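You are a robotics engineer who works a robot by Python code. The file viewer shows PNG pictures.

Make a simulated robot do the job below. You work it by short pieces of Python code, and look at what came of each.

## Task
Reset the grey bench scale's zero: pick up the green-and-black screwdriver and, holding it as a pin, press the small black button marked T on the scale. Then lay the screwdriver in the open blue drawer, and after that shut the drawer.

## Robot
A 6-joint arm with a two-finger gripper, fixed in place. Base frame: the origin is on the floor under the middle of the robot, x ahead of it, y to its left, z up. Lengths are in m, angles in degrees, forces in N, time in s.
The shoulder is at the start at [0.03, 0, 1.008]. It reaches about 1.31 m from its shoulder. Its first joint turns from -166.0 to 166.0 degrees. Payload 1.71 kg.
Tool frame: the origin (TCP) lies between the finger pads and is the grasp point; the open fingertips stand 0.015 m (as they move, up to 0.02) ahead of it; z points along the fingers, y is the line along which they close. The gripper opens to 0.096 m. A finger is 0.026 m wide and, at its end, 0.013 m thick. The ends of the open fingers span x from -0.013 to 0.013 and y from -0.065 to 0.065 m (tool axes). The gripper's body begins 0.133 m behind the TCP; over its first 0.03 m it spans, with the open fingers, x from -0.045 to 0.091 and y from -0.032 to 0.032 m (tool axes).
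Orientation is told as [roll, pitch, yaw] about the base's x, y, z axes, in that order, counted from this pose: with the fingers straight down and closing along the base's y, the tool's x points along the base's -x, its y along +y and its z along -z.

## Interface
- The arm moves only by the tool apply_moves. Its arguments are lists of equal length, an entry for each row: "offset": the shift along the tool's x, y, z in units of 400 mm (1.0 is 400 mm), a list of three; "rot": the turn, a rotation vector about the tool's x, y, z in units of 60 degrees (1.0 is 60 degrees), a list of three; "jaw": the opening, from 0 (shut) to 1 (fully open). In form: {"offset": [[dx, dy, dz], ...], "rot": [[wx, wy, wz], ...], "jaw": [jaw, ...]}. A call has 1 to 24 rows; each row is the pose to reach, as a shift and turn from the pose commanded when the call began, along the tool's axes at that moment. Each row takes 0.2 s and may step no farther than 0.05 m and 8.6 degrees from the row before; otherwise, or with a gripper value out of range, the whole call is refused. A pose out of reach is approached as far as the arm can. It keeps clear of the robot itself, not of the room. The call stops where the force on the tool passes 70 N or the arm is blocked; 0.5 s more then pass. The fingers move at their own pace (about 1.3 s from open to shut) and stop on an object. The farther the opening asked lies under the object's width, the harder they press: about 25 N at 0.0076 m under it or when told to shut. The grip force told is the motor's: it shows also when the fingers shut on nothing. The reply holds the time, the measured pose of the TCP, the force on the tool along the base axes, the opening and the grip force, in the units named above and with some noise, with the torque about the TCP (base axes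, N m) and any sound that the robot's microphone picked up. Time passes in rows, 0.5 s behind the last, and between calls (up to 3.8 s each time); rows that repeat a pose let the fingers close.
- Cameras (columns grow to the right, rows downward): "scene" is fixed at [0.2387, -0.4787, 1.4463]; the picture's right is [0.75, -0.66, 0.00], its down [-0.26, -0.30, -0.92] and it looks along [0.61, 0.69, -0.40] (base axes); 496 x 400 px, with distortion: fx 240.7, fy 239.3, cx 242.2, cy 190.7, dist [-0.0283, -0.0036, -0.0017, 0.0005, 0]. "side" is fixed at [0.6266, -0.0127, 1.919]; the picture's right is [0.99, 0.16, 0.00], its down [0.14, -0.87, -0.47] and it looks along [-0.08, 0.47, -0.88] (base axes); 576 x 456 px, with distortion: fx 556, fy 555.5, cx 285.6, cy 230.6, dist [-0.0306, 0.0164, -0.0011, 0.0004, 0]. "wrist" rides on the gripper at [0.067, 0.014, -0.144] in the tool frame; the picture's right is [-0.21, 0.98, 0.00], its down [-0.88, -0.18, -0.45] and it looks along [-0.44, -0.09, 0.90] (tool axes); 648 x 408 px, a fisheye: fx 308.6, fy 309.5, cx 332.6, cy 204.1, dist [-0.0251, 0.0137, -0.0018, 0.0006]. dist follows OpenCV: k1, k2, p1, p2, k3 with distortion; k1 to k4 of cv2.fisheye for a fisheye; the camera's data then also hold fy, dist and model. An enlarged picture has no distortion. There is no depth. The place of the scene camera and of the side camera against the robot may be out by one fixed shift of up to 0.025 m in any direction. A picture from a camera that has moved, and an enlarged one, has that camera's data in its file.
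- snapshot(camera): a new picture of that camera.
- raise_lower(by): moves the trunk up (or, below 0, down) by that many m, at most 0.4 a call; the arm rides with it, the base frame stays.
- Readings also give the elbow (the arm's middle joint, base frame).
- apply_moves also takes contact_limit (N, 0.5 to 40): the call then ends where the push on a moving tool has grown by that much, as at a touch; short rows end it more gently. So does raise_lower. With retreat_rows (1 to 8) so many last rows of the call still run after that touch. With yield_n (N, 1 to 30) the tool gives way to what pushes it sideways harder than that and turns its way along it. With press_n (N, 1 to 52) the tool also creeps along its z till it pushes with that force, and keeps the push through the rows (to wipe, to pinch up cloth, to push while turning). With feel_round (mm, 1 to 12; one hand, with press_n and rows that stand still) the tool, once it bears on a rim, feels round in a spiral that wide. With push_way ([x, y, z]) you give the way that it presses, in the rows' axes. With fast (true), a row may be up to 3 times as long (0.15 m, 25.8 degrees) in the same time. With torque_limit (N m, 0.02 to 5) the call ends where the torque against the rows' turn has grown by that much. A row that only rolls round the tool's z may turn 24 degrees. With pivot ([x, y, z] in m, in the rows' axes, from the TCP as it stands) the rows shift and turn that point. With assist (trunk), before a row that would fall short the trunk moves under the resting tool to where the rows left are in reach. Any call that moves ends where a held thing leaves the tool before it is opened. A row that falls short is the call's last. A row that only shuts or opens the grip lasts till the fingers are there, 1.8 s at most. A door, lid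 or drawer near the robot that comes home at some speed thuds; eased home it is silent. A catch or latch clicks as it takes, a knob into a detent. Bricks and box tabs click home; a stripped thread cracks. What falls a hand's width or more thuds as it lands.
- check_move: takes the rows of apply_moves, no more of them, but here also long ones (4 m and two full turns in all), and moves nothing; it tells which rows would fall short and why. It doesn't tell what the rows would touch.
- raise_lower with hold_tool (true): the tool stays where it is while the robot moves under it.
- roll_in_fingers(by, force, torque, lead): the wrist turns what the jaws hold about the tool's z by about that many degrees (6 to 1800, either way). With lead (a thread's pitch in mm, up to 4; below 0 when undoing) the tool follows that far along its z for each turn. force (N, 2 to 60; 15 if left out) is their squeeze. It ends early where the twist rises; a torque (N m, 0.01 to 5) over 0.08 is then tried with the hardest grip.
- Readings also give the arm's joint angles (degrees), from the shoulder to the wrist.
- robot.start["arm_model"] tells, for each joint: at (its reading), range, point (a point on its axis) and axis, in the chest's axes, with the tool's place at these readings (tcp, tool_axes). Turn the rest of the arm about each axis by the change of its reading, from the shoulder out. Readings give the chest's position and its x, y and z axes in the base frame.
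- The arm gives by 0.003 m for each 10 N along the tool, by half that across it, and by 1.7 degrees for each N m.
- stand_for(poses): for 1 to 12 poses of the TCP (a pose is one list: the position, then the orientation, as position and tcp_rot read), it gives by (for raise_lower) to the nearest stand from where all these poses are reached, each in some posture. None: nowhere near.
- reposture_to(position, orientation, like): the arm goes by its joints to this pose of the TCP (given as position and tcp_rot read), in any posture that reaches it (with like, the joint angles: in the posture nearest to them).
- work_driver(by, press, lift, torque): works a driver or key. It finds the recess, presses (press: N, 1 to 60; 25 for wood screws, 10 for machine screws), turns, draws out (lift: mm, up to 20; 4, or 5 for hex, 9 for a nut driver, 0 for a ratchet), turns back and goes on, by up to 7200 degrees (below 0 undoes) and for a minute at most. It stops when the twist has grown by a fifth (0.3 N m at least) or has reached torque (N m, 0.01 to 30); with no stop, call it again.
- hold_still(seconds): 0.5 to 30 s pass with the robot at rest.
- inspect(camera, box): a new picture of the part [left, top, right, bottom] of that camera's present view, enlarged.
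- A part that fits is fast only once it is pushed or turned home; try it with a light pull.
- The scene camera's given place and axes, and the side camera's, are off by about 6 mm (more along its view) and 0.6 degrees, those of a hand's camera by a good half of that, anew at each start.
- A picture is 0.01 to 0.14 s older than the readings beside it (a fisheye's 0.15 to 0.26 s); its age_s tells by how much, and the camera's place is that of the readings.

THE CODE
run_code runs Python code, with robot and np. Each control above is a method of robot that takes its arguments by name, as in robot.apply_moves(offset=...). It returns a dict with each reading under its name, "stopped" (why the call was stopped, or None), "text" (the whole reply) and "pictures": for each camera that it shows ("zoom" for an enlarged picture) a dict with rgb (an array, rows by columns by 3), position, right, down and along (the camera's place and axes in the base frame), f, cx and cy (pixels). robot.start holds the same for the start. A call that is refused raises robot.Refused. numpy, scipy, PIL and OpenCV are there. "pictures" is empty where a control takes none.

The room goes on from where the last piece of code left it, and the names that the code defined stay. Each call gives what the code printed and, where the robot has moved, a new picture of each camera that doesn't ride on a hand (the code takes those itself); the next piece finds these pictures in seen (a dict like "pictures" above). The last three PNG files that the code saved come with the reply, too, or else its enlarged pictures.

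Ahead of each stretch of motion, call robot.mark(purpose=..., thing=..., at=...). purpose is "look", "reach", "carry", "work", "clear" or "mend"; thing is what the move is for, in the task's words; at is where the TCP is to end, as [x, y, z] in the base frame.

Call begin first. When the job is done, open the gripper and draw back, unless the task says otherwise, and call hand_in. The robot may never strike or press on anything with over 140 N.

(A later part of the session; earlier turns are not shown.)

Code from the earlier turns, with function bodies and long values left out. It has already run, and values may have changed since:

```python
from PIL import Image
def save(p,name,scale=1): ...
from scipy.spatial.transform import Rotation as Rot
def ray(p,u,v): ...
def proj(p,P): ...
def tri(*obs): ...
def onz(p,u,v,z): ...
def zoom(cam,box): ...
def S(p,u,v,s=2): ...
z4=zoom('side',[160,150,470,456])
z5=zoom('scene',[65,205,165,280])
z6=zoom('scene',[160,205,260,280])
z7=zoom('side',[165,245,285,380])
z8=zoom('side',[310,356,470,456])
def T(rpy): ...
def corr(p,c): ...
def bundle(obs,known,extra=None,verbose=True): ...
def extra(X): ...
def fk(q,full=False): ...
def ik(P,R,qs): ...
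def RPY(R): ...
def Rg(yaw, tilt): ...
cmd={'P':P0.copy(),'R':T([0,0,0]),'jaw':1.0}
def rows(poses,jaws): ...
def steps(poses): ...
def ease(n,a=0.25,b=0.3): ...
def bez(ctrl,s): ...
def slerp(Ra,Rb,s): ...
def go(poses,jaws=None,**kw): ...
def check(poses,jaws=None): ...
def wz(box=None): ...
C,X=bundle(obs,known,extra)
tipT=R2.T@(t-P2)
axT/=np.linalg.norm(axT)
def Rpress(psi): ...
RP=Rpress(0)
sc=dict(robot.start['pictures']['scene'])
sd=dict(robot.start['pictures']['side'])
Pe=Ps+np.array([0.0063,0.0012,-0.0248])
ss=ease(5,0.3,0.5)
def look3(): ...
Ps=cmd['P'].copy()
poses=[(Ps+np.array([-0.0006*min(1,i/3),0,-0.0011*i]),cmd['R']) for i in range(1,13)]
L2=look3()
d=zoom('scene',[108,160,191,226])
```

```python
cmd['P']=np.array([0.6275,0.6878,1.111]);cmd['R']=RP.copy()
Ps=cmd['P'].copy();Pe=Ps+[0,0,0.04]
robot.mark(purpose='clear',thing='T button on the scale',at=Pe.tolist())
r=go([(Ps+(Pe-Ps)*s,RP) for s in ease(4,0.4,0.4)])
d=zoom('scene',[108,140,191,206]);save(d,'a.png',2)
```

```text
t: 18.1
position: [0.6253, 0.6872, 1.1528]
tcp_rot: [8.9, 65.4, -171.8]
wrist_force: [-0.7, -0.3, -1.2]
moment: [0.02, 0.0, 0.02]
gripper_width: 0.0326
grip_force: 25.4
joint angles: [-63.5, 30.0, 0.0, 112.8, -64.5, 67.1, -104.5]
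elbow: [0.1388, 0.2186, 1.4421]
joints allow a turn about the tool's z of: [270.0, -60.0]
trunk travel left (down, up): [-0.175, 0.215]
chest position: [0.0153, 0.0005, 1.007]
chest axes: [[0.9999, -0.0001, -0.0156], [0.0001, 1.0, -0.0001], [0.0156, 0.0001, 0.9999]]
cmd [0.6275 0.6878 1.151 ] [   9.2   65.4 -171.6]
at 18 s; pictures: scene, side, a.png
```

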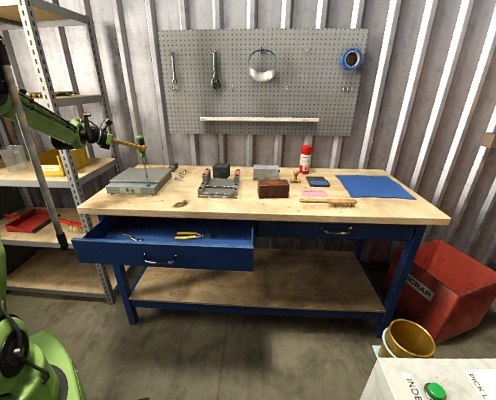

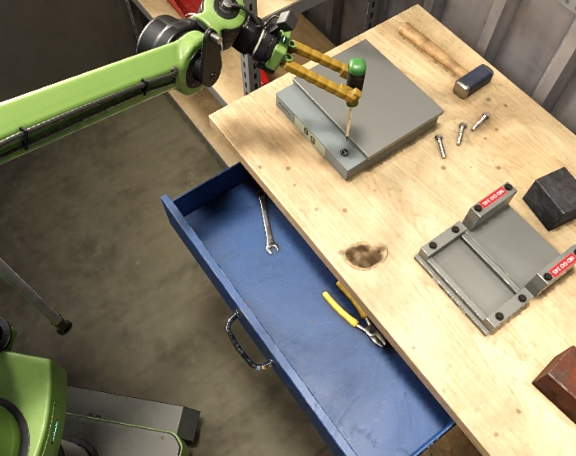

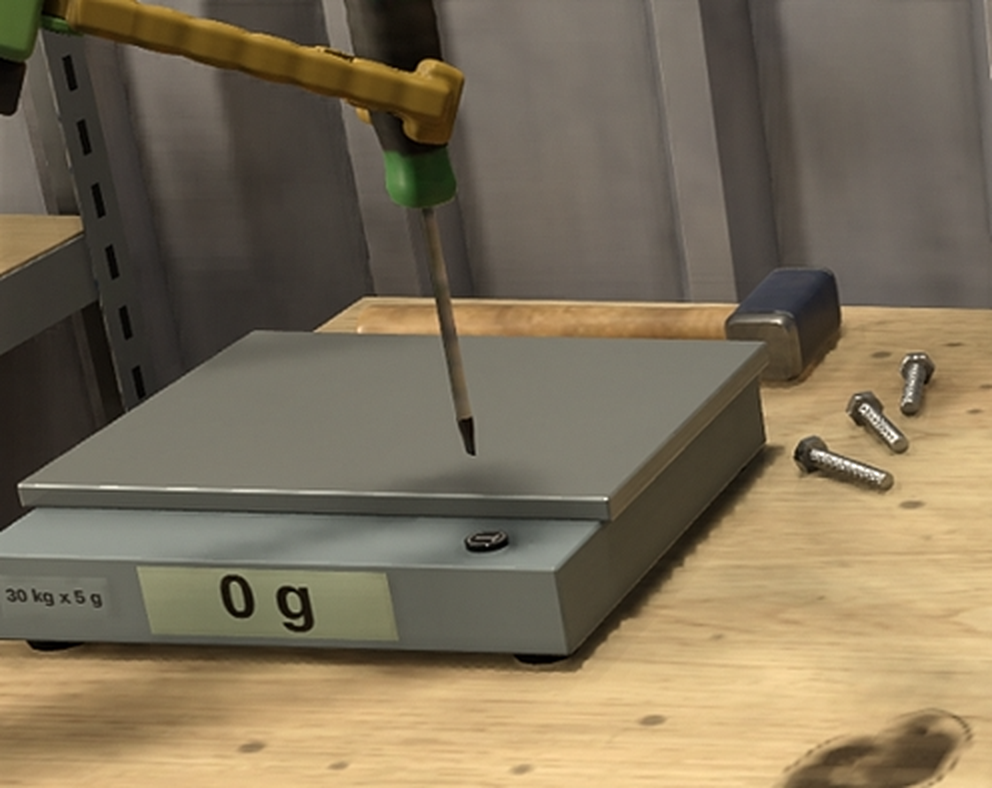

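```python
U=X['frontR']-X['frontL'];U[2]=0;U/=np.linalg.norm(U);N=np.array([-U[1],U[0],0])
def un(p): return np.round([p@U,p@N,p[2]],4)
print(U,N,np.degrees(np.arctan2(N[1],N[0])))
for n in('frontL','frontR','hL','hR','plier','ring','rust'):print(n,un(X[n]))
print('bench edge',un(onz(corr(z6,C),*S(z6,500,91)[1:],0.8963)),un(onz(corr(z5,C),*S(z5,500,61)[1:],0.8963)),un(onz(corr(z4,C),*S(z4,700,414)[1:],0.8963)))
print('front inner',un(onz(corr(z7,C),*S(z7,800,500)[1:],0.8527)))
print('spanner jaw',un(onz(corr(z7,C),*S(z7,885,62)[1:],0.748)),'plier tip',un(onz(corr(z8,C),*S(z8,515,72)[1:],0.75)))
print('handle mid',un(tri(S(corr(z7,C),660,692),S(corr(z5,C),960,583))[0]),un(onz(corr(z7,C),*S(z7,668,700)[1:],0.796)))
print('right wall',un(onz(corr(z8,C),*S(z8,850,765)[1:],0.835)))
rod,e=tri((corr(sc,C),63,245),(corr(sd,C),65,326));print('rod end',rod,e,un(rod))
for px,j1 in(((165,277),11.2),((167,277),13.3)):
    o,d=ray(corr(sc,C),*px);a0=np.radians(63.5);off=(rod-[0.03,0,0])@np.array([-np.sin(a0),np.cos(a0),0])
    a1=np.radians(j1);nn=np.array([-np.sin(a1),np.cos(a1),0]);k=(off-(o-[0.03,0,0])@nn)/(d@nn);p=o+k*d;print(off,p,un(p))
```

```text
[ 0.71059311 -0.70360317  0.        ] [0.70360317 0.71059311 0.        ] 45.28319323328156
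frontL [-0.2237  0.5767  0.8526]
frontR [0.5117 0.5767 0.8528]
hL [0.0796 0.5733 0.796 ]
hR [0.2075 0.5734 0.7957]
plier [0.1366 0.7611 0.75  ]
ring [-0.157   0.7936  0.7525]
rust [0.1744 0.7048 0.7454]
bench edge [0.3133 0.7639 0.8963] [-0.1363  0.7672  0.8963] [0.2103 0.7746 0.8963]
front inner [0.1341 0.5924 0.8527]
spanner jaw [-0.0107  0.7213  0.748 ] plier tip [0.3057 0.7857 0.75  ]
handle mid [0.1516 0.5352 0.7952] [0.1452 0.5335 0.796 ]
right wall [0.5022 0.7119 0.835 ]
rod end [0.22783619 0.20070324 1.04502375] [0.0013, 0.0013] [0.0207 0.3029 1.045 ]
-0.08749705551837048 [ 0.40014922 -0.01590426  0.98802366] [0.2955 0.2702 0.988 ]
-0.08749705551837048 [4.10477789e-01 3.26351532e-05 9.69823669e-01] [0.2917 0.2888 0.9698]
at 18 s; pictures: none, as the robot has not moved
```

```python
RD=Rg(136,20);D=0.25*U+0.675*N+np.array([0,0,0.7697]);Dh=D+[0,0,0.012]
def clear(P,R,w=0.05,tool=True):
    pp=[np.array([x,y,z]) for x in(-.013,.013) for y in(-w,w) for z in(0.02,-0.06,-0.12)]
    pp+=[np.array([x,y,z]) for x in(-.055,0,.095) for y in(-.05,.05) for z in(-.133,-.17)]
    pp+=[np.array([x,y,-.252+z]) for x,y,z in((.1,0,0),(-.1,0,0),(0,.11,0),(0,-.11,0),(0,.1,.05),(0,-.1,.05),(.08,0,.05),(-.08,0,.05))]
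    if tool: pp+=[np.array([0,0,.011])+axT*s for s in np.linspace(-.065,.158,8)]
    boxes={'bench':([-.33,.764,.86],[1.3,1.5,.8963]),'front':([-.224,.576,.737],[.512,.593,.853]),'scale':([-.26,.9,.89],[.02,1.18,.958])}
    out={}
    for k,(lo,hi) in boxes.items():
        out[k]=round(min(np.linalg.norm(np.maximum(0,np.maximum(np.array(lo)-un(P+R@p),un(P+R@p)-hi))) for p in pp),3)
    return {k:float(v) for k,v in out.items()}
Ps=cmd['P'].copy();ss=ease(24,0.2,0.35);poses=[];q=np.array([-62,31,0,74,-70,61,-91.])
for s in ss:
    sr=np.clip(s/0.8,0,1);sr=0.35*sr+0.65*np.sin(sr*np.pi/2)
    R=slerp(cmd['R'],RD,sr);P=bez([Ps,Ps+0.08*U-0.12*N+[0,0,0.02],Dh+[0,0,0.27],Dh],s)
    poses.append((P,R));q,e=ik(P,R,q);print(un(P),un(P+R@tipT),q.round(0),clear(P,R))
check(poses)
```

```text
[-0.036   0.9272  1.1515] [-0.032   0.9327  0.9899] [-62.  30.  -0.  73. -68.  61. -92.] {'bench': 0.093, 'front': 0.349, 'scale': 0.031}
[-0.0297  0.9183  1.1525] [-0.0353  0.9202  0.9909] [-61.  29.  -0.  72. -63.  62. -94.] {'bench': 0.094, 'front': 0.355, 'scale': 0.032}
[-0.0192  0.9045  1.1531] [-0.0398  0.9013  0.9928] [-60.  28.  -0.  72. -57.  63. -96.] {'bench': 0.095, 'front': 0.338, 'scale': 0.034}
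[-0.0048  0.8873  1.1522] [-0.0439  0.8788  0.9955] [-58.  26.  -0.  72. -49.  65. -98.] {'bench': 0.098, 'front': 0.319, 'scale': 0.042}
[0.0122 0.8685 1.1491] [-0.0464  0.8557  0.9989] [ -56.   25.   -0.   72.  -40.   66. -100.] {'bench': 0.102, 'front': 0.3, 'scale': 0.06}
[0.0305 0.8498 1.1436] [-0.0466  0.8341  1.0023] [ -53.   24.   -0.   73.  -32.   68. -102.] {'bench': 0.105, 'front': 0.283, 'scale': 0.079}
[0.0496 0.8313 1.1358] [-0.0442  0.8143  1.0052] [ -50.   22.   -0.   74.  -25.   70. -103.] {'bench': 0.108, 'front': 0.268, 'scale': 0.098}
[0.0694 0.8132 1.1257] [-0.0393  0.7962  1.0072] [ -47.   22.   -0.   74.  -18.   71. -105.] {'bench': 0.11, 'front': 0.255, 'scale': 0.115}
[0.0895 0.7957 1.1133] [-0.0319  0.7799  1.0076] [ -44.   21.   -0.   75.  -11.   73. -107.] {'bench': 0.111, 'front': 0.242, 'scale': 0.13}
[0.1095 0.7789 1.0986] [-0.0224  0.7652  1.006 ] [ -40.   21.   -0.   77.   -5.   74. -108.] {'bench': 0.109, 'front': 0.23, 'scale': 0.143}
[0.1294 0.7629 1.0815] [-0.011   0.7521  1.0019] [ -37.   21.   -0.   78.   -0.   75. -110.] {'bench': 0.106, 'front': 0.217, 'scale': 0.154}
[0.1486 0.7478 1.062 ] [0.0017 0.7403 0.9948] [ -34.   22.   -0.   79.    5.   76. -112.] {'bench': 0.101, 'front': 0.204, 'scale': 0.164}
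[0.167  0.7338 1.0402] [0.0152 0.7297 0.9845] [ -31.   23.   -0.   81.    9.   76. -114.] {'bench': 0.094, 'front': 0.188, 'scale': 0.172}
[0.1843 0.7209 1.016 ] [0.0291 0.7204 0.9706] [ -28.   24.   -0.   82.   12.   77. -115.] {'bench': 0.086, 'front': 0.16, 'scale': 0.18}
[0.2002 0.7094 0.9894] [0.0426 0.7122 0.953 ] [ -26.   25.   -0.   83.   15.   76. -117.] {'bench': 0.072, 'front': 0.131, 'scale': 0.189}
[0.2144 0.6993 0.9604] [0.0554 0.7051 0.9316] [ -24.   27.   -0.   84.   17.   76. -119.] {'bench': 0.044, 'front': 0.101, 'scale': 0.198}
[0.2264 0.6909 0.9295] [0.0665 0.6991 0.9067] [ -22.   29.   -0.   85.   19.   75. -121.] {'bench': 0.025, 'front': 0.072, 'scale': 0.206}
[0.2359 0.6845 0.898 ] [0.0759 0.6929 0.8758] [ -21.   31.   -0.   86.   19.   73. -122.] {'bench': 0.029, 'front': 0.047, 'scale': 0.215}
[0.2425 0.68   0.8674] [0.0826 0.6884 0.8451] [ -20.   33.   -0.   87.   19.   70. -124.] {'bench': 0.035, 'front': 0.037, 'scale': 0.225}
[0.2467 0.6772 0.8393] [0.0867 0.6856 0.817 ] [ -20.   35.   -0.   88.   19.   68. -125.] {'bench': 0.036, 'front': 0.034, 'scale': 0.236}
[0.2489 0.6757 0.8153] [0.0889 0.6842 0.7931] [ -20.   36.   -0.   88.   20.   66. -126.] {'bench': 0.038, 'front': 0.032, 'scale': 0.246}
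[0.2498 0.6751 0.797 ] [0.0898 0.6836 0.7748] [ -20.   38.   -0.   88.   20.   65. -127.] {'bench': 0.037, 'front': 0.032, 'scale': 0.255}
[0.25   0.675  0.7856] [0.09   0.6835 0.7633] [ -20.   39.   -0.   88.   20.   64. -127.] {'bench': 0.037, 'front': 0.032, 'scale': 0.26}
[0.25   0.675  0.7817] [0.09   0.6835 0.7594] [ -20.   39.   -0.   88.   20.   64. -127.] {'bench': 0.037, 'front': 0.032, 'scale': 0.262}
steps (np.float64(0.03418142871689156), np.float64(8.209413800103171))
every row is in reach
at 18 s; pictures: scene, side
```

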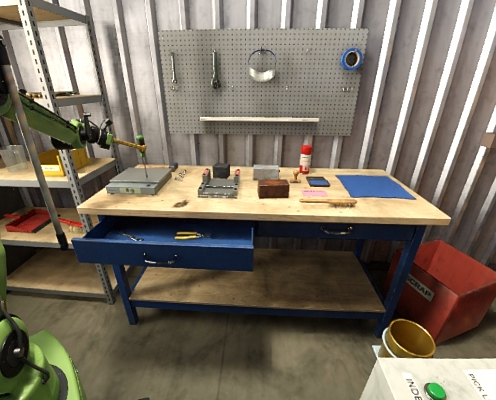

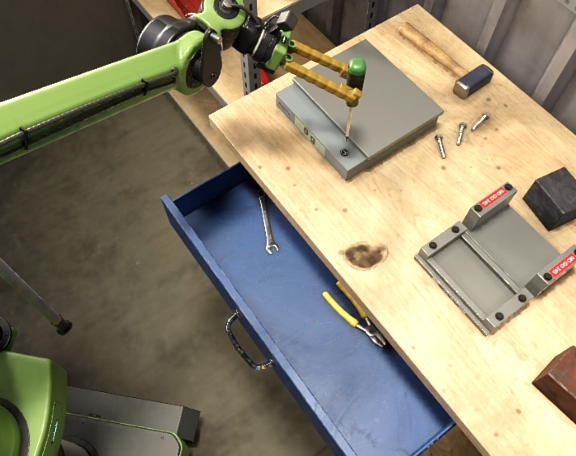

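```python
robot.mark(purpose='carry',thing='screwdriver into the open blue drawer',at=D.tolist())
r=go(poses)
if r['stopped'] is None:
    Ps=cmd['P'].copy()
    dz=np.cumsum([0.003,0.003,0.002]+[0.0015]*8)
    r=go([(Ps-[0,0,d],RD) for d in dz],contact_limit=3)
w4=wz();save(w4,'a.png',2)
d=zoom('scene',[150,180,275,280]);save(d,'b.png',2)
```

```text
t: 24.0
position: [0.6506, 0.3044, 0.7819]
tcp_rot: [0.3, -19.8, 136.1]
wrist_force: [-0.4, 0.4, -0.1]
moment: [-0.05, -0.01, 0.02]
gripper_width: 0.0326
grip_force: 25.2
joint angles: [-20.1, 40.2, 0.0, 141.3, 17.6, 98.0, -114.9]
elbow: [0.3329, 0.1125, 1.3917]
joints allow a turn about the tool's z of: [280.0, -50.0]
trunk travel left (down, up): [-0.175, 0.215]
chest position: [0.0155, 0.0005, 1.007]
chest axes: [[0.9999, 0.0, -0.0158], [0.0, 1.0, -0.0001], [0.0158, 0.0001, 0.9999]]
cmd [0.6526 0.3037 0.7817] [  0. -20. 136.]
t: 26.0
position: [0.6502, 0.3032, 0.7708]
tcp_rot: [0.4, -19.8, 136.1]
wrist_force: [-0.6, 0.5, -0.8]
moment: [0.0, -0.04, 0.03]
gripper_width: 0.0326
grip_force: 25.1
joint angles: [-20.2, 41.3, 0.0, 142.3, 17.6, 98.0, -114.9]
elbow: [0.338, 0.112, 1.382]
joints allow a turn about the tool's z of: [280.0, -50.0]
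trunk travel left (down, up): [-0.175, 0.215]
chest position: [0.0156, 0.0005, 1.007]
chest axes: [[0.9999, 0.0, -0.0159], [0.0, 1.0, -0.0001], [0.0159, 0.0001, 0.9999]]
stopped in row 8: the force on the tool changed by as much as was asked; the commanded pose now lies on the row's line, as far along as the tool got
cmd [0.6502 0.3032 0.7708] [  0.4 -19.8 136.1]
at 26 s; pictures: scene, side, a.png, b.png
```

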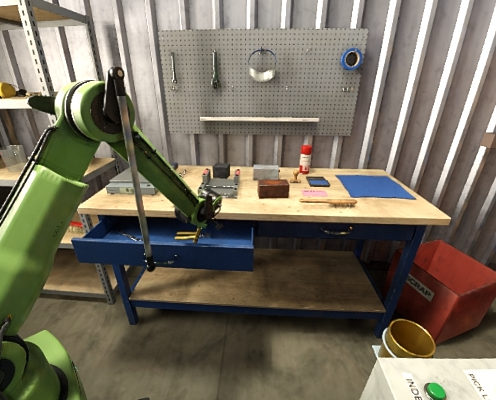

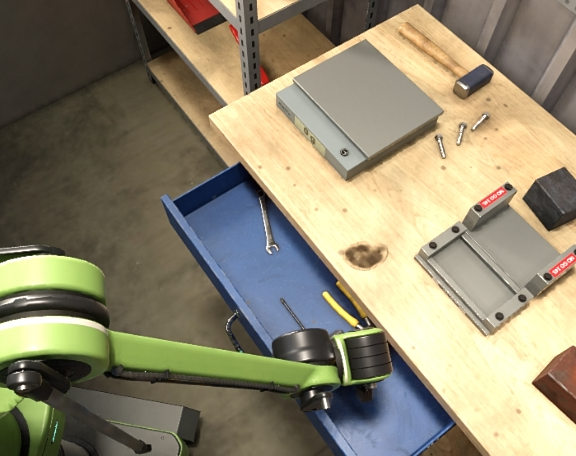

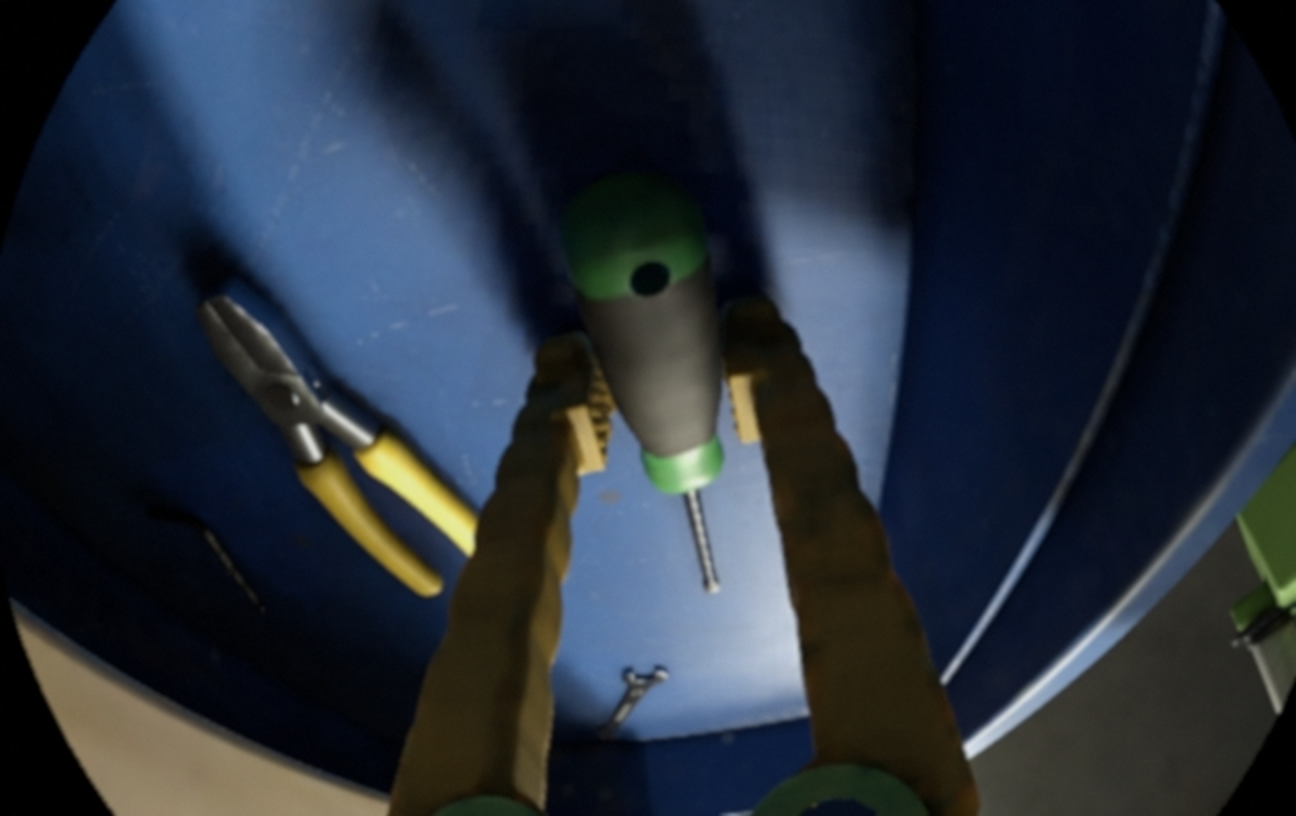

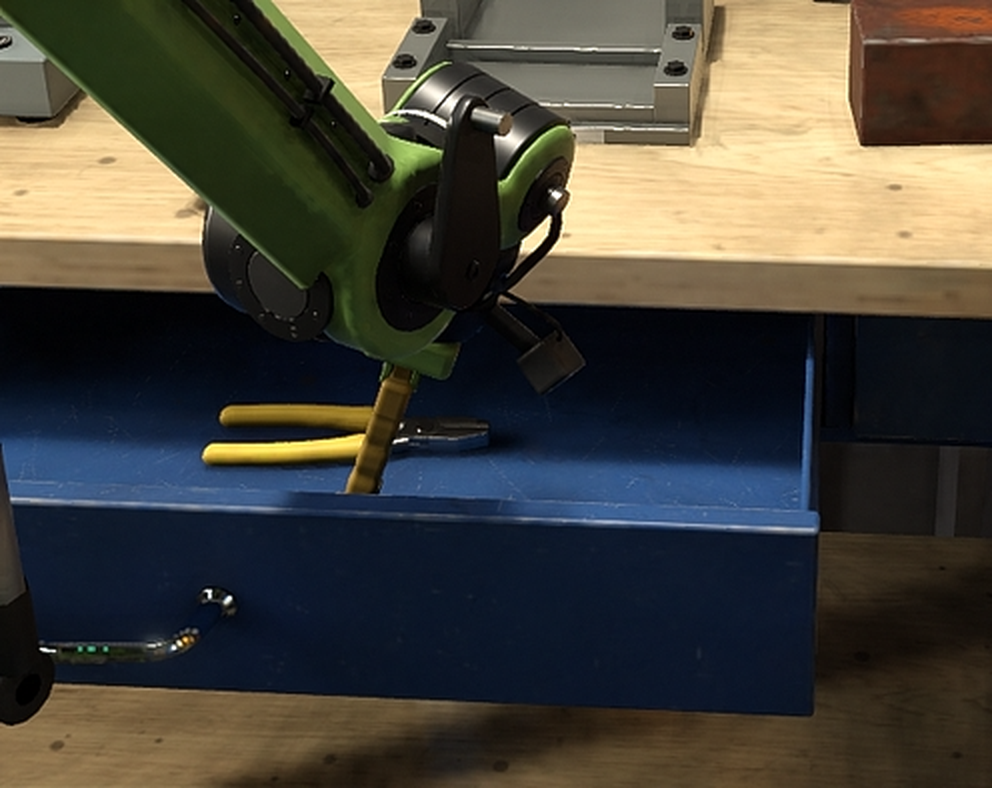

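```python
z14=zoom('scene',[245,205,370,270]);z14['cam']='scene';save(z14,'a.png',2.5)
```

```text
at 26 s; pictures: a.png
```

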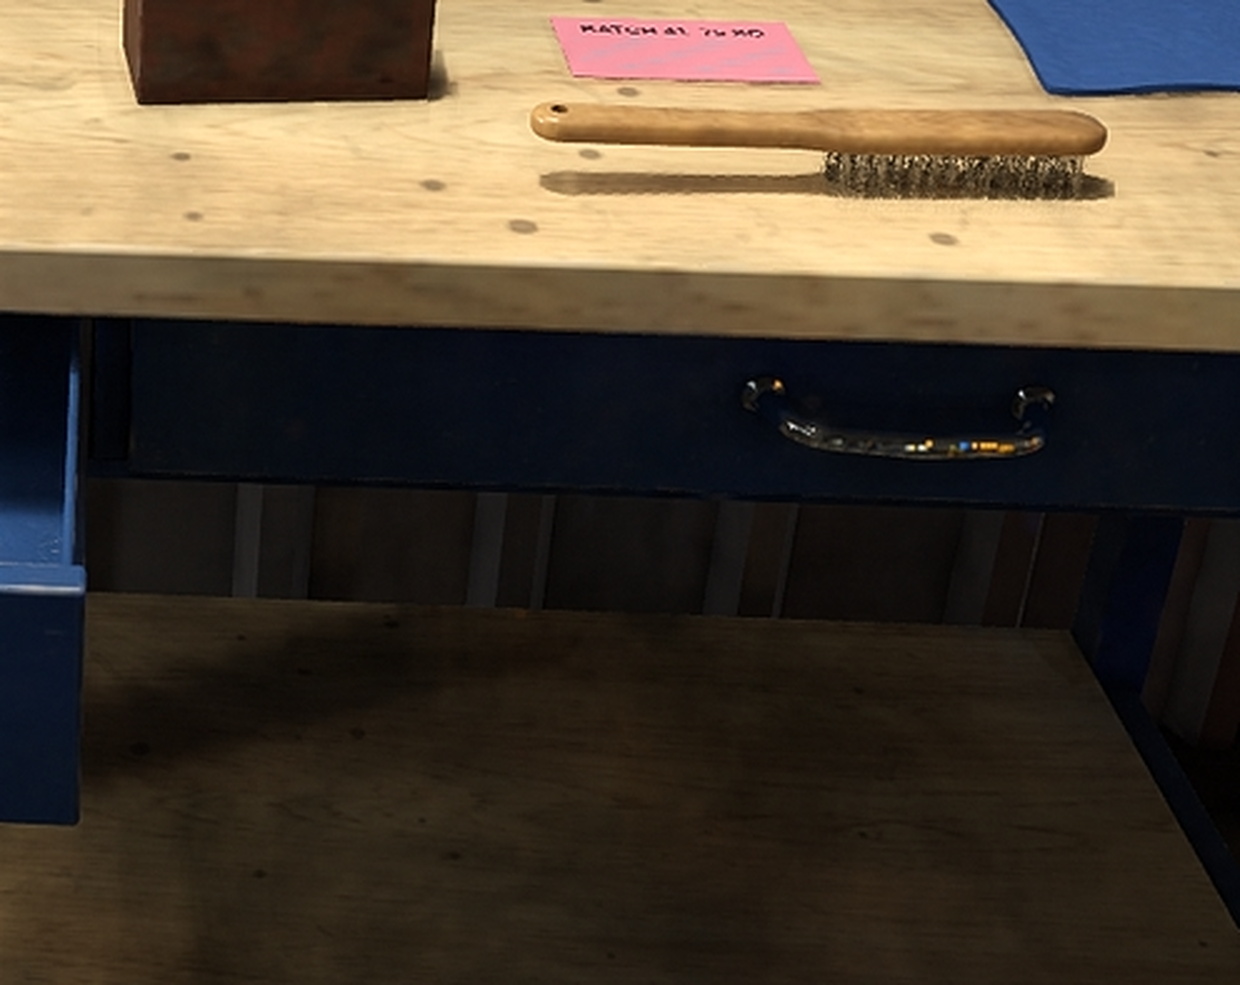

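```python
c14=corr(z14,C)
def oz(u,v,z): return un(onz(c14,*S(z14,u,v,2.5)[1:],z))
print('posts',oz(762,393,0.796),oz(1035,404,0.796),'bar',oz(920,448,0.796))
print('bottom edge',oz(500,482,0.737),oz(135,472,0.737))
print('bench top edge',oz(600,268,0.8963))
o,d=ray(c14,*S(z14,600,331,2.5)[1:]);k=(oz(600,268,0.8963)[1]-o@N)/(d@N);print('bench lower edge',un(o+k*d))
cmd['P']=np.array([0.6526,0.3037,0.7706]);cmd['R']=RD.copy()
def Rlean(lean,yaw=135.3): return Rot.from_rotvec(U*np.radians(lean)).as_matrix()@T([0,0,yaw])
print(Rlean(45)[:,2])
for lean in(30,45,60,70):
  for yaw in (135.3,45.3):
    for n in(0.5,0.79):
        P=0.1435*U+n*N+[0,0,0.81]
        print(lean,yaw,n,robot.check_move(**rows([(P,Rlean(lean,yaw))],[0]))['text'])
```

```text
posts [0.8369 0.8227 0.796 ] [0.9656 0.821  0.796 ] bar [0.899  0.7799 0.796 ]
bottom edge [0.7171 0.8257 0.737 ] [0.5355 0.8232 0.737 ]
bench top edge [0.7378 0.7634 0.8963]
bench lower edge [0.7413 0.7634 0.8637]
[ 0.49752258  0.50246521 -0.70710678]
30 135.3 0.5 every row is in reach
30 135.3 0.79 every row is in reach
30 45.3 0.5 every row is in reach
30 45.3 0.79 every row is in reach
45 135.3 0.5 would fall short: row 1 (row 1: joint 3 at its end (1 is at the shoulder); short by 0.053 m and 13.0 degrees; the last pose is in reach with the trunk moved by -0.1 m; with assist the robot looks for a place from which the rows are in reach)
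45 135.3 0.79 every row is in reach
45 45.3 0.5 would fall short: row 1 (row 1: joint 3 at its end (1 is at the shoulder); short by 0.064 m and 28.0 degrees; the last pose is in reach with the trunk moved by -0.1 m; with assist the robot looks for a place from which the rows are in reach)
45 45.3 0.79 every row is in reach
60 135.3 0.5 would fall short: row 1 (row 1: joint 3 at its end (1 is at the shoulder); short by 0.084 m and 26.0 degrees; the last pose is in reach with the trunk moved by -0.15 m; with assist the robot looks for a place from which the rows are in reach)
60 135.3 0.79 every row is in reach
60 45.3 0.5 would fall short: row 1 (row 1: joint 3 at its end (1 is at the shoulder); short by 0.092 m and 43.0 degrees; the last pose is in reach with the trunk moved by -0.15 m; with assist the robot looks for a place from which the rows are in reach)
60 45.3 0.79 every row is in reach
70 135.3 0.5 would fall short: row 1 (row 1: joint 3 at its end (1 is at the shoulder); short by 0.098 m and 34.0 degrees; no clear posture reaches the last pose from here; with assist the robot looks for a place from which the rows are in reach)
70 135.3 0.79 would fall short: row 1 (row 1: joint 3 at its end (1 is at the shoulder); short by 0.015 m and 7.0 degrees; the last pose is in reach with the trunk moved by -0.05 m; with assist the robot looks for a place from which the rows are in reach)
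70 45.3 0.5 would fall short: row 1 (row 1: joint 3 at its end (1 is at the shoulder); short by 0.103 m and 49.0 degrees; no clear posture reaches the last pose from here; with assist the robot looks for a place from which the rows are in reach)
70 45.3 0.79 would fall short: row 1 (row 1: joint 3 at its end (1 is at the shoulder); short by 0.021 m and 13.0 degrees; the last pose is in reach with the trunk moved by -0.05 m; with assist the robot looks for a place from which the rows are in reach)
at 26 s; pictures: scene, side
```

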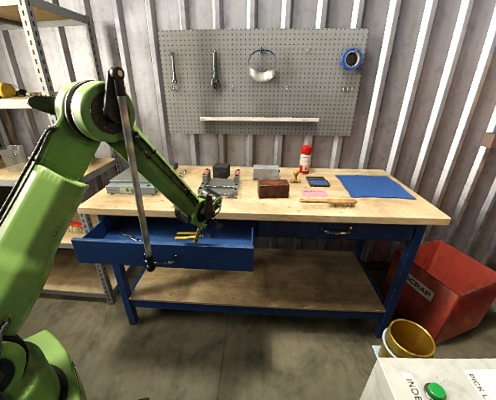

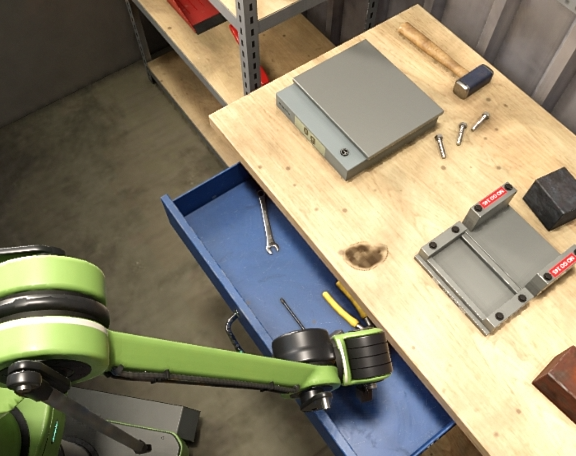

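```python
def W(u,n,z): return u*U+n*N+np.array([0,0,z])
def clear2(P,R,w,front=0.576):
    pp=[np.array([x,y,z]) for x in(-.013,.013) for y in(-w,w) for z in(0.02,0,-0.02)]
    pp+=[np.array([x,y*max(w,0.028),z]) for x in(-.013,.013) for y in(-1,1) for z in(-0.04,-0.06,-0.08,-0.1,-0.12)]
    pp+=[np.array([x,y,z]) for x in(-.055,0,.095) for y in(-.05,.05) for z in(-.133,-.17)]
    pp+=[np.array([x,y,-.252+z]) for x,y,z in((.1,0,0),(-.1,0,0),(0,.11,0),(0,-.11,0),(0,.1,.05),(0,-.1,.05),(.08,0,.05),(-.08,0,.05))]
    boxes={'bench':([-.33,.764,.863],[1.3,1.5,.8963]),'front':([-.224,front,.737],[.512,front+.017,.853]),'handle':([.07,front-.05,.785],[.218,front,.807])}
    return {k:float(round(min(np.linalg.norm(np.maximum(0,np.maximum(np.array(lo)-un(P+R@p),un(P+R@p)-hi))) for p in pp),3)) for k,(lo,hi) in boxes.items()}
A=cmd['P'].copy();F=W(0.28,0.535,0.787);RF=Rlean(35)
ss=ease(17,0.2,0.3);poses=[(A,RD)];jaws=[0.56]
for s in ss:
    P=bez([A,A+W(0.03,0,0.17),W(0.28,0.67,0.98),W(0.28,0.50,0.96),W(0.28,0.515,0.83),F],s)
    sr=np.clip((s-0.12)/0.75,0,1);sr=3*sr**2-2*sr**3
    R=slerp(RD,RF,sr);j=0.56*(1-np.clip((s-0.15)/0.5,0,1))
    poses.append((P,R));jaws.append(j);print(un(P),round(j,2),clear2(P,R,0.017+0.048*min(0.56,j+0.15)))
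check(poses,jaws)
E=W(0.28,0.80,0.785);push=[(F+(E-F)*s,Rlean(35+20*s)) for s in np.linspace(0,1,8)]
for P,R in push: print(un(P),clear2(P,R,0.017,front=max(0.576,P@N+0.026)))
print(robot.check_move(**rows(poses[4::4]+push,[0]*(len(poses[4::4])+8)))['text'])
```

```text
[0.2524 0.675  0.7842] 0.56 {'bench': 0.037, 'front': 0.038, 'handle': 0.059}
[0.2583 0.6744 0.8185] 0.56 {'bench': 0.041, 'front': 0.037, 'handle': 0.059}
[0.2649 0.6715 0.859 ] 0.56 {'bench': 0.048, 'front': 0.034, 'handle': 0.07}
[0.2701 0.6641 0.8928] 0.51 {'bench': 0.056, 'front': 0.032, 'handle': 0.09}
[0.2738 0.6517 0.9164] 0.42 {'bench': 0.067, 'front': 0.041, 'handle': 0.104}
[0.2763 0.635  0.9305] 0.34 {'bench': 0.087, 'front': 0.05, 'handle': 0.112}
[0.278  0.615  0.9358] 0.26 {'bench': 0.111, 'front': 0.053, 'handle': 0.113}
[0.2789 0.5934 0.9329] 0.18 {'bench': 0.135, 'front': 0.05, 'handle': 0.109}
[0.2795 0.5723 0.9228] 0.1 {'bench': 0.158, 'front': 0.045, 'handle': 0.099}
[0.2798 0.5535 0.9064] 0.02 {'bench': 0.179, 'front': 0.043, 'handle': 0.085}
[0.2799 0.5388 0.885 ] 0.0 {'bench': 0.194, 'front': 0.027, 'handle': 0.069}
[0.28   0.5294 0.8603] 0.0 {'bench': 0.203, 'front': 0.016, 'handle': 0.054}
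[0.28   0.526  0.8348] 0.0 {'bench': 0.209, 'front': 0.019, 'handle': 0.05}
[0.28   0.5274 0.8129] 0.0 {'bench': 0.212, 'front': 0.017, 'handle': 0.049}
[0.28   0.531  0.7976] 0.0 {'bench': 0.213, 'front': 0.014, 'handle': 0.049}
[0.28   0.5339 0.7894] 0.0 {'bench': 0.213, 'front': 0.011, 'handle': 0.049}
[0.28  0.535 0.787] 0.0 {'bench': 0.213, 'front': 0.01, 'handle': 0.049}
steps (np.float64(0.041110888143733426), np.float64(5.7410555650999))
every row is in reach
[0.28  0.535 0.787] {'bench': 0.22, 'front': 0.016, 'handle': 0.049}
[0.28   0.5729 0.7867] {'bench': 0.184, 'front': 0.0, 'handle': 0.049}
[0.28   0.6107 0.7864] {'bench': 0.151, 'front': 0.0, 'handle': 0.049}
[0.28   0.6486 0.7861] {'bench': 0.12, 'front': 0.0, 'handle': 0.049}
[0.28   0.6864 0.7859] {'bench': 0.092, 'front': 0.0, 'handle': 0.049}
[0.28   0.7243 0.7856] {'bench': 0.06, 'front': 0.0, 'handle': 0.049}
[0.28   0.7621 0.7853] {'bench': 0.035, 'front': 0.0, 'handle': 0.049}
[0.28  0.8   0.785] {'bench': 0.016, 'front': 0.0, 'handle': 0.049}
every row is in reach
at 26 s; pictures: scene, side
```

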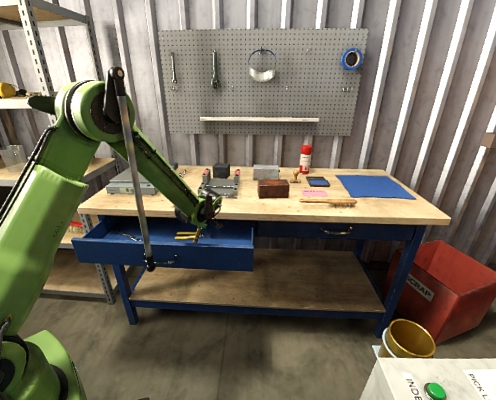

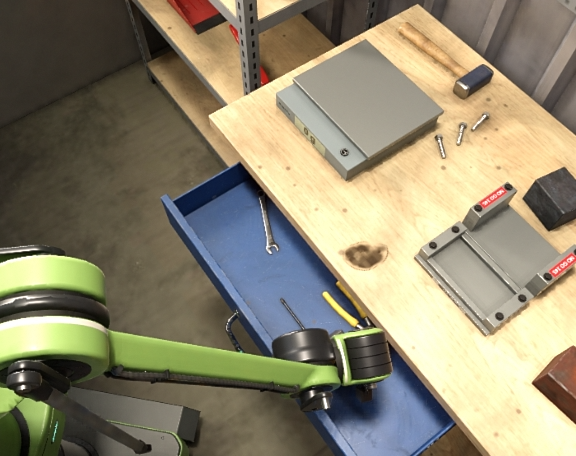

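```python
F=W(0.28,0.535,0.779)
poses=[];jaws=[]
for s in ss:
    P=bez([A,A+W(0.03,0,0.17),W(0.28,0.67,0.98),W(0.28,0.495,0.97),W(0.28,0.512,0.83),F],s)
    sr=np.clip((s-0.12)/0.75,0,1);sr=3*sr**2-2*sr**3
    poses.append((P,slerp(RD,RF,sr)));jaws.append(0.56*(1-np.clip((s-0.15)/0.5,0,1)))
print(steps(poses))
E=W(0.28,0.80,0.777);push=[(F+(E-F)*s,Rlean(35+23*s)) for s in np.linspace(0,1,8)]
chk=robot.check_move(**rows(poses[3::4]+push,[0]*(len(poses[3::4])+8)))['text'];print(chk, clear2(*push[-1],0.017,front=0.826))
if chk.startswith('every row'):
    robot.mark(purpose='clear',thing='screwdriver in the drawer',at=A.tolist())
    r=go([(A,RD)],[0.56])
    if r['gripper_width']>0.045:
        robot.mark(purpose='reach',thing='front of the blue drawer',at=F.tolist())
        r=go(poses,jaws)
    d=zoom('side',[200,250,440,440]);save(d,'a.png',2)
    w5=wz();save(w5,'b.png',1.5)
```

```text
(np.float64(0.04124975239540602), np.float64(5.7410555650999))
would fall short: row 4, 5, 6 (row 4: joint 3 at its end (1 is at the shoulder); short by 0.006 m and 0.0 degrees; another posture of the arm reaches the last pose; with assist the robot looks for a place from which the rows are in reach) {'bench': 0.026, 'front': 0.0, 'handle': 0.049}
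at 26 s; pictures: scene, side
```

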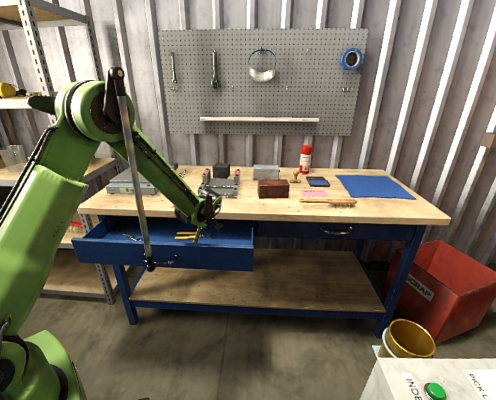

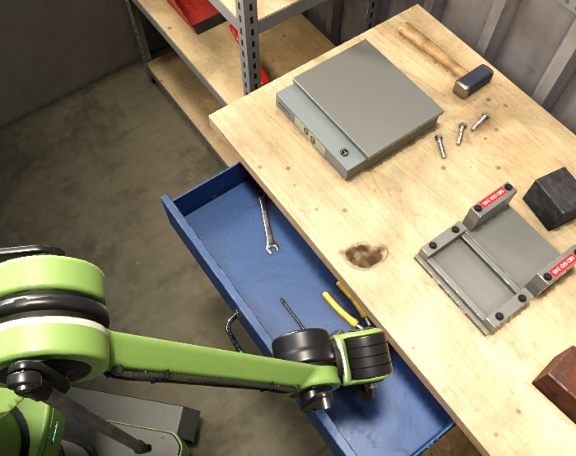

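```python
F=W(0.28,0.537,0.782);RF=Rlean(27)
poses=[];jaws=[]
for s in ss:
    P=bez([A,A+W(0.03,0,0.17),W(0.28,0.67,0.98),W(0.28,0.495,0.97),W(0.28,0.515,0.83),F],s)
    sr=np.clip((s-0.12)/0.75,0,1);sr=3*sr**2-2*sr**3
    poses.append((P,slerp(RD,RF,sr)));jaws.append(0.56*(1-np.clip((s-0.15)/0.5,0,1)))
print(steps(poses),min(clear2(P,R,0.017+0.048*min(0.56,j+0.15))['front'] for (P,R),j in zip(poses,jaws)))
E=W(0.28,0.80,0.779)
def pushpose(s): return (F+(E-F)*s,Rlean(27+29*np.clip(s/0.9,0,1)**1.5))
push=[pushpose(s) for s in np.linspace(0,1.04,12)]
low=[(P-[0,0,0.01],R) for P,R in poses[3::4]+push]
chk=robot.check_move(**rows(low,[0]*len(low)))['text'];print(chk, [clear2(P,R,0.017)['bench'] for P,R in push])
if chk.startswith('every row'):
    robot.mark(purpose='clear',thing='screwdriver in the drawer',at=A.tolist())
    r=go([(A,RD)],[0.56])
    if r['gripper_width']>0.045:
        robot.mark(purpose='reach',thing='front of the blue drawer',at=F.tolist())
        r=go(poses,jaws)
    d=zoom('side',[200,250,440,440]);save(d,'a.png',2)
    w5=wz();save(w5,'b.png',1.5)
```

```text
(np.float64(0.041249608388557936), np.float64(4.789800543144644)) 0.008
every row is in reach [0.222, 0.199, 0.176, 0.154, 0.132, 0.111, 0.09, 0.071, 0.054, 0.042, 0.03, 0.017]
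t: 26.8
position: [0.6502, 0.303, 0.7705]
tcp_rot: [0.4, -20.0, 136.1]
wrist_force: [0.1, -0.3, 0.1]
mean force: [0.15, -0.23, -0.34]
moment: [-0.02, 0.02, 0.02]
gripper_width: 0.0539
grip_force: 0.1
joint angles: [-20.1, 41.4, 0.0, 142.4, 17.6, 98.1, -114.9]
elbow: [0.339, 0.1139, 1.3858]
joints allow a turn about the tool's z of: [280.0, -50.0]
trunk travel left (down, up): [-0.175, 0.215]
chest position: [0.0155, 0.0005, 1.007]
chest axes: [[0.9999, 0.0, -0.0158], [0.0, 1.0, -0.0001], [0.0158, 0.0001, 0.9999]]
cmd [0.6526 0.3037 0.7706] [  0. -20. 136.]
t: 30.5
position: [0.575, 0.1835, 0.7808]
tcp_rot: [-26.9, 0.0, 135.2]
wrist_force: [0.3, -0.1, -0.2]
moment: [-0.02, 0.0, 0.02]
gripper_width: 0.0
grip_force: 23.2
joint angles: [-13.0, 26.7, 0.0, 162.8, 14.9, 66.6, -125.4]
elbow: [0.2501, 0.0515, 1.455]
joints allow a turn about the tool's z of: [290.0, -40.0]
trunk travel left (down, up): [-0.175, 0.215]
chest position: [0.0154, 0.0005, 1.007]
chest axes: [[0.9999, 0.0, -0.0157], [0.0, 1.0, -0.0001], [0.0157, 0.0001, 0.9999]]
cmd [0.5768 0.1846 0.782 ] [-27.    0.  135.3]
at 31 s; pictures: scene, side, a.png, b.png
```

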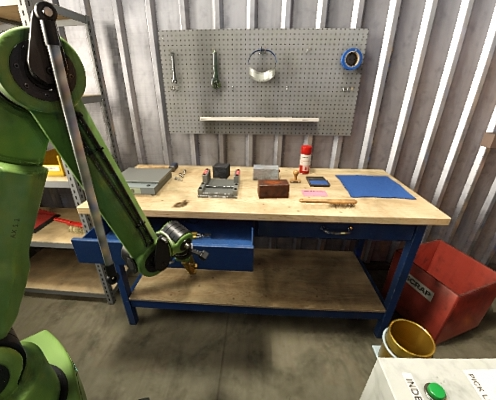

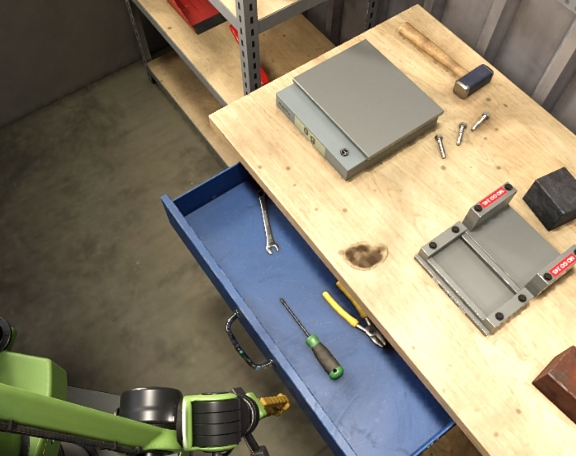

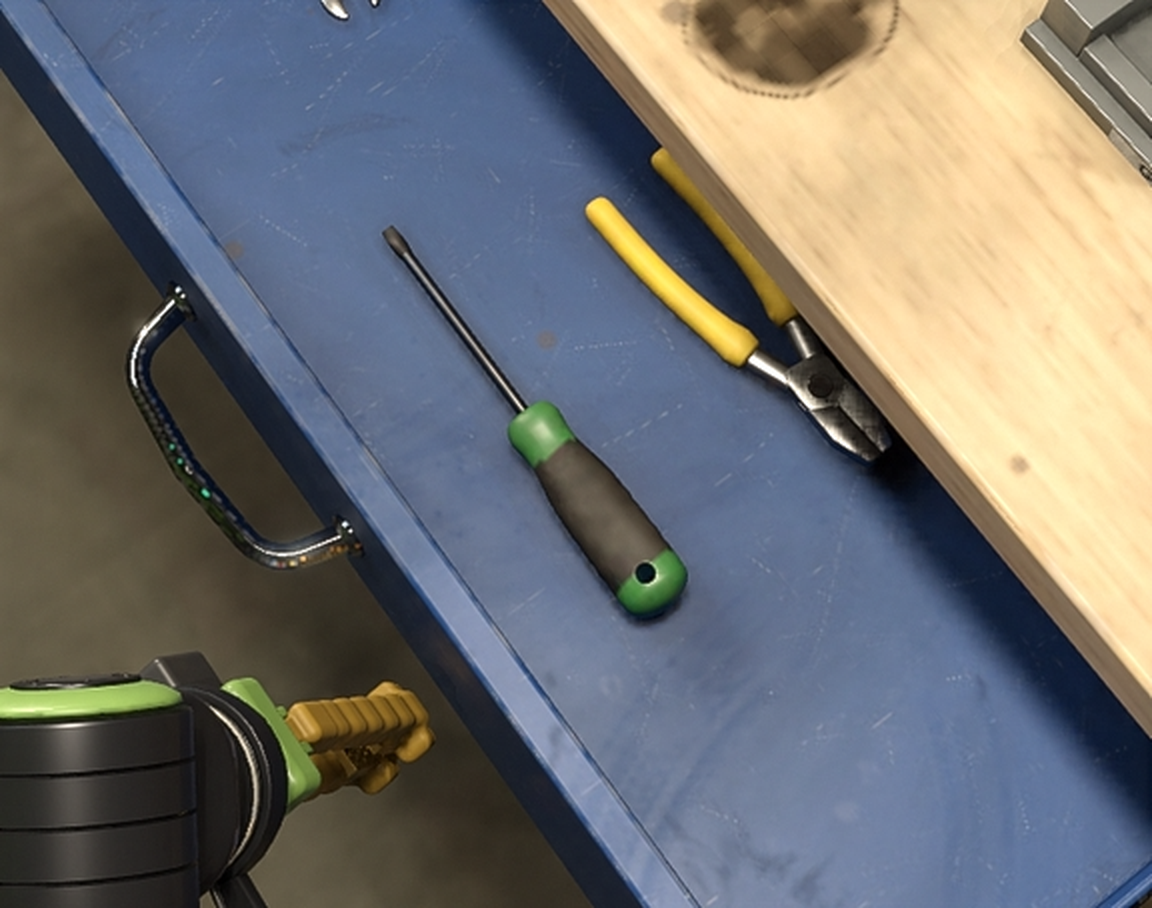

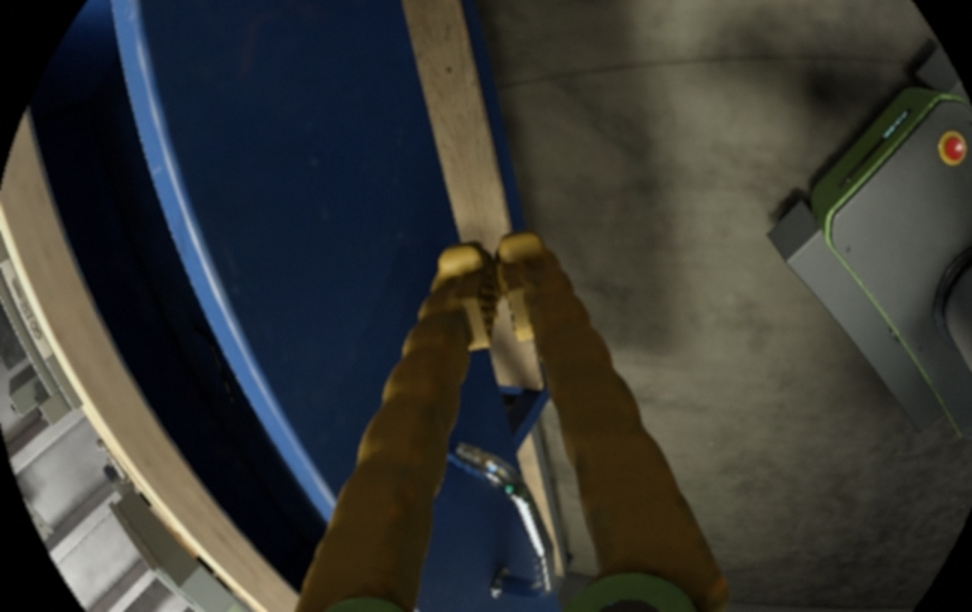

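```python
robot.mark(purpose='work',thing='shut the blue drawer',at=E.tolist())
s_end=(0.78-0.537)/(0.80-0.537)
poses=[pushpose(s*s_end) for s in ease(24,0.35,0.25)]
print(steps(poses))
r=go(poses,[0]*24)
d=zoom('side',[200,220,440,410]);save(d,'a.png',2)
w6=wz();save(w6,'b.png',1.5)
```

```text
(np.float64(0.012948882268887235), np.float64(2.1619705634258657))
t: 35.6
position: [0.746, 0.3575, 0.7781]
tcp_rot: [-56.0, -0.1, 135.1]
wrist_force: [-2.3, -2.3, -1.0]
moment: [-0.01, 0.05, 0.01]
gripper_width: 0.0
grip_force: 23.8
joint angles: [-20.7, 44.1, 0.0, 161.7, 31.7, 40.3, -129.7]
elbow: [0.3544, 0.1235, 1.3665]
joints allow a turn about the tool's z of: [300.0, -40.0]
trunk travel left (down, up): [-0.175, 0.215]
chest position: [0.0154, 0.0005, 1.007]
chest axes: [[0.9999, 0.0, -0.0157], [0.0, 1.0, 0.0], [0.0157, 0.0, 0.9999]]
cmd [0.7478 0.3573 0.7792] [-56.    0.  135.3]
at 36 s; pictures: scene, side, a.png, b.png
```

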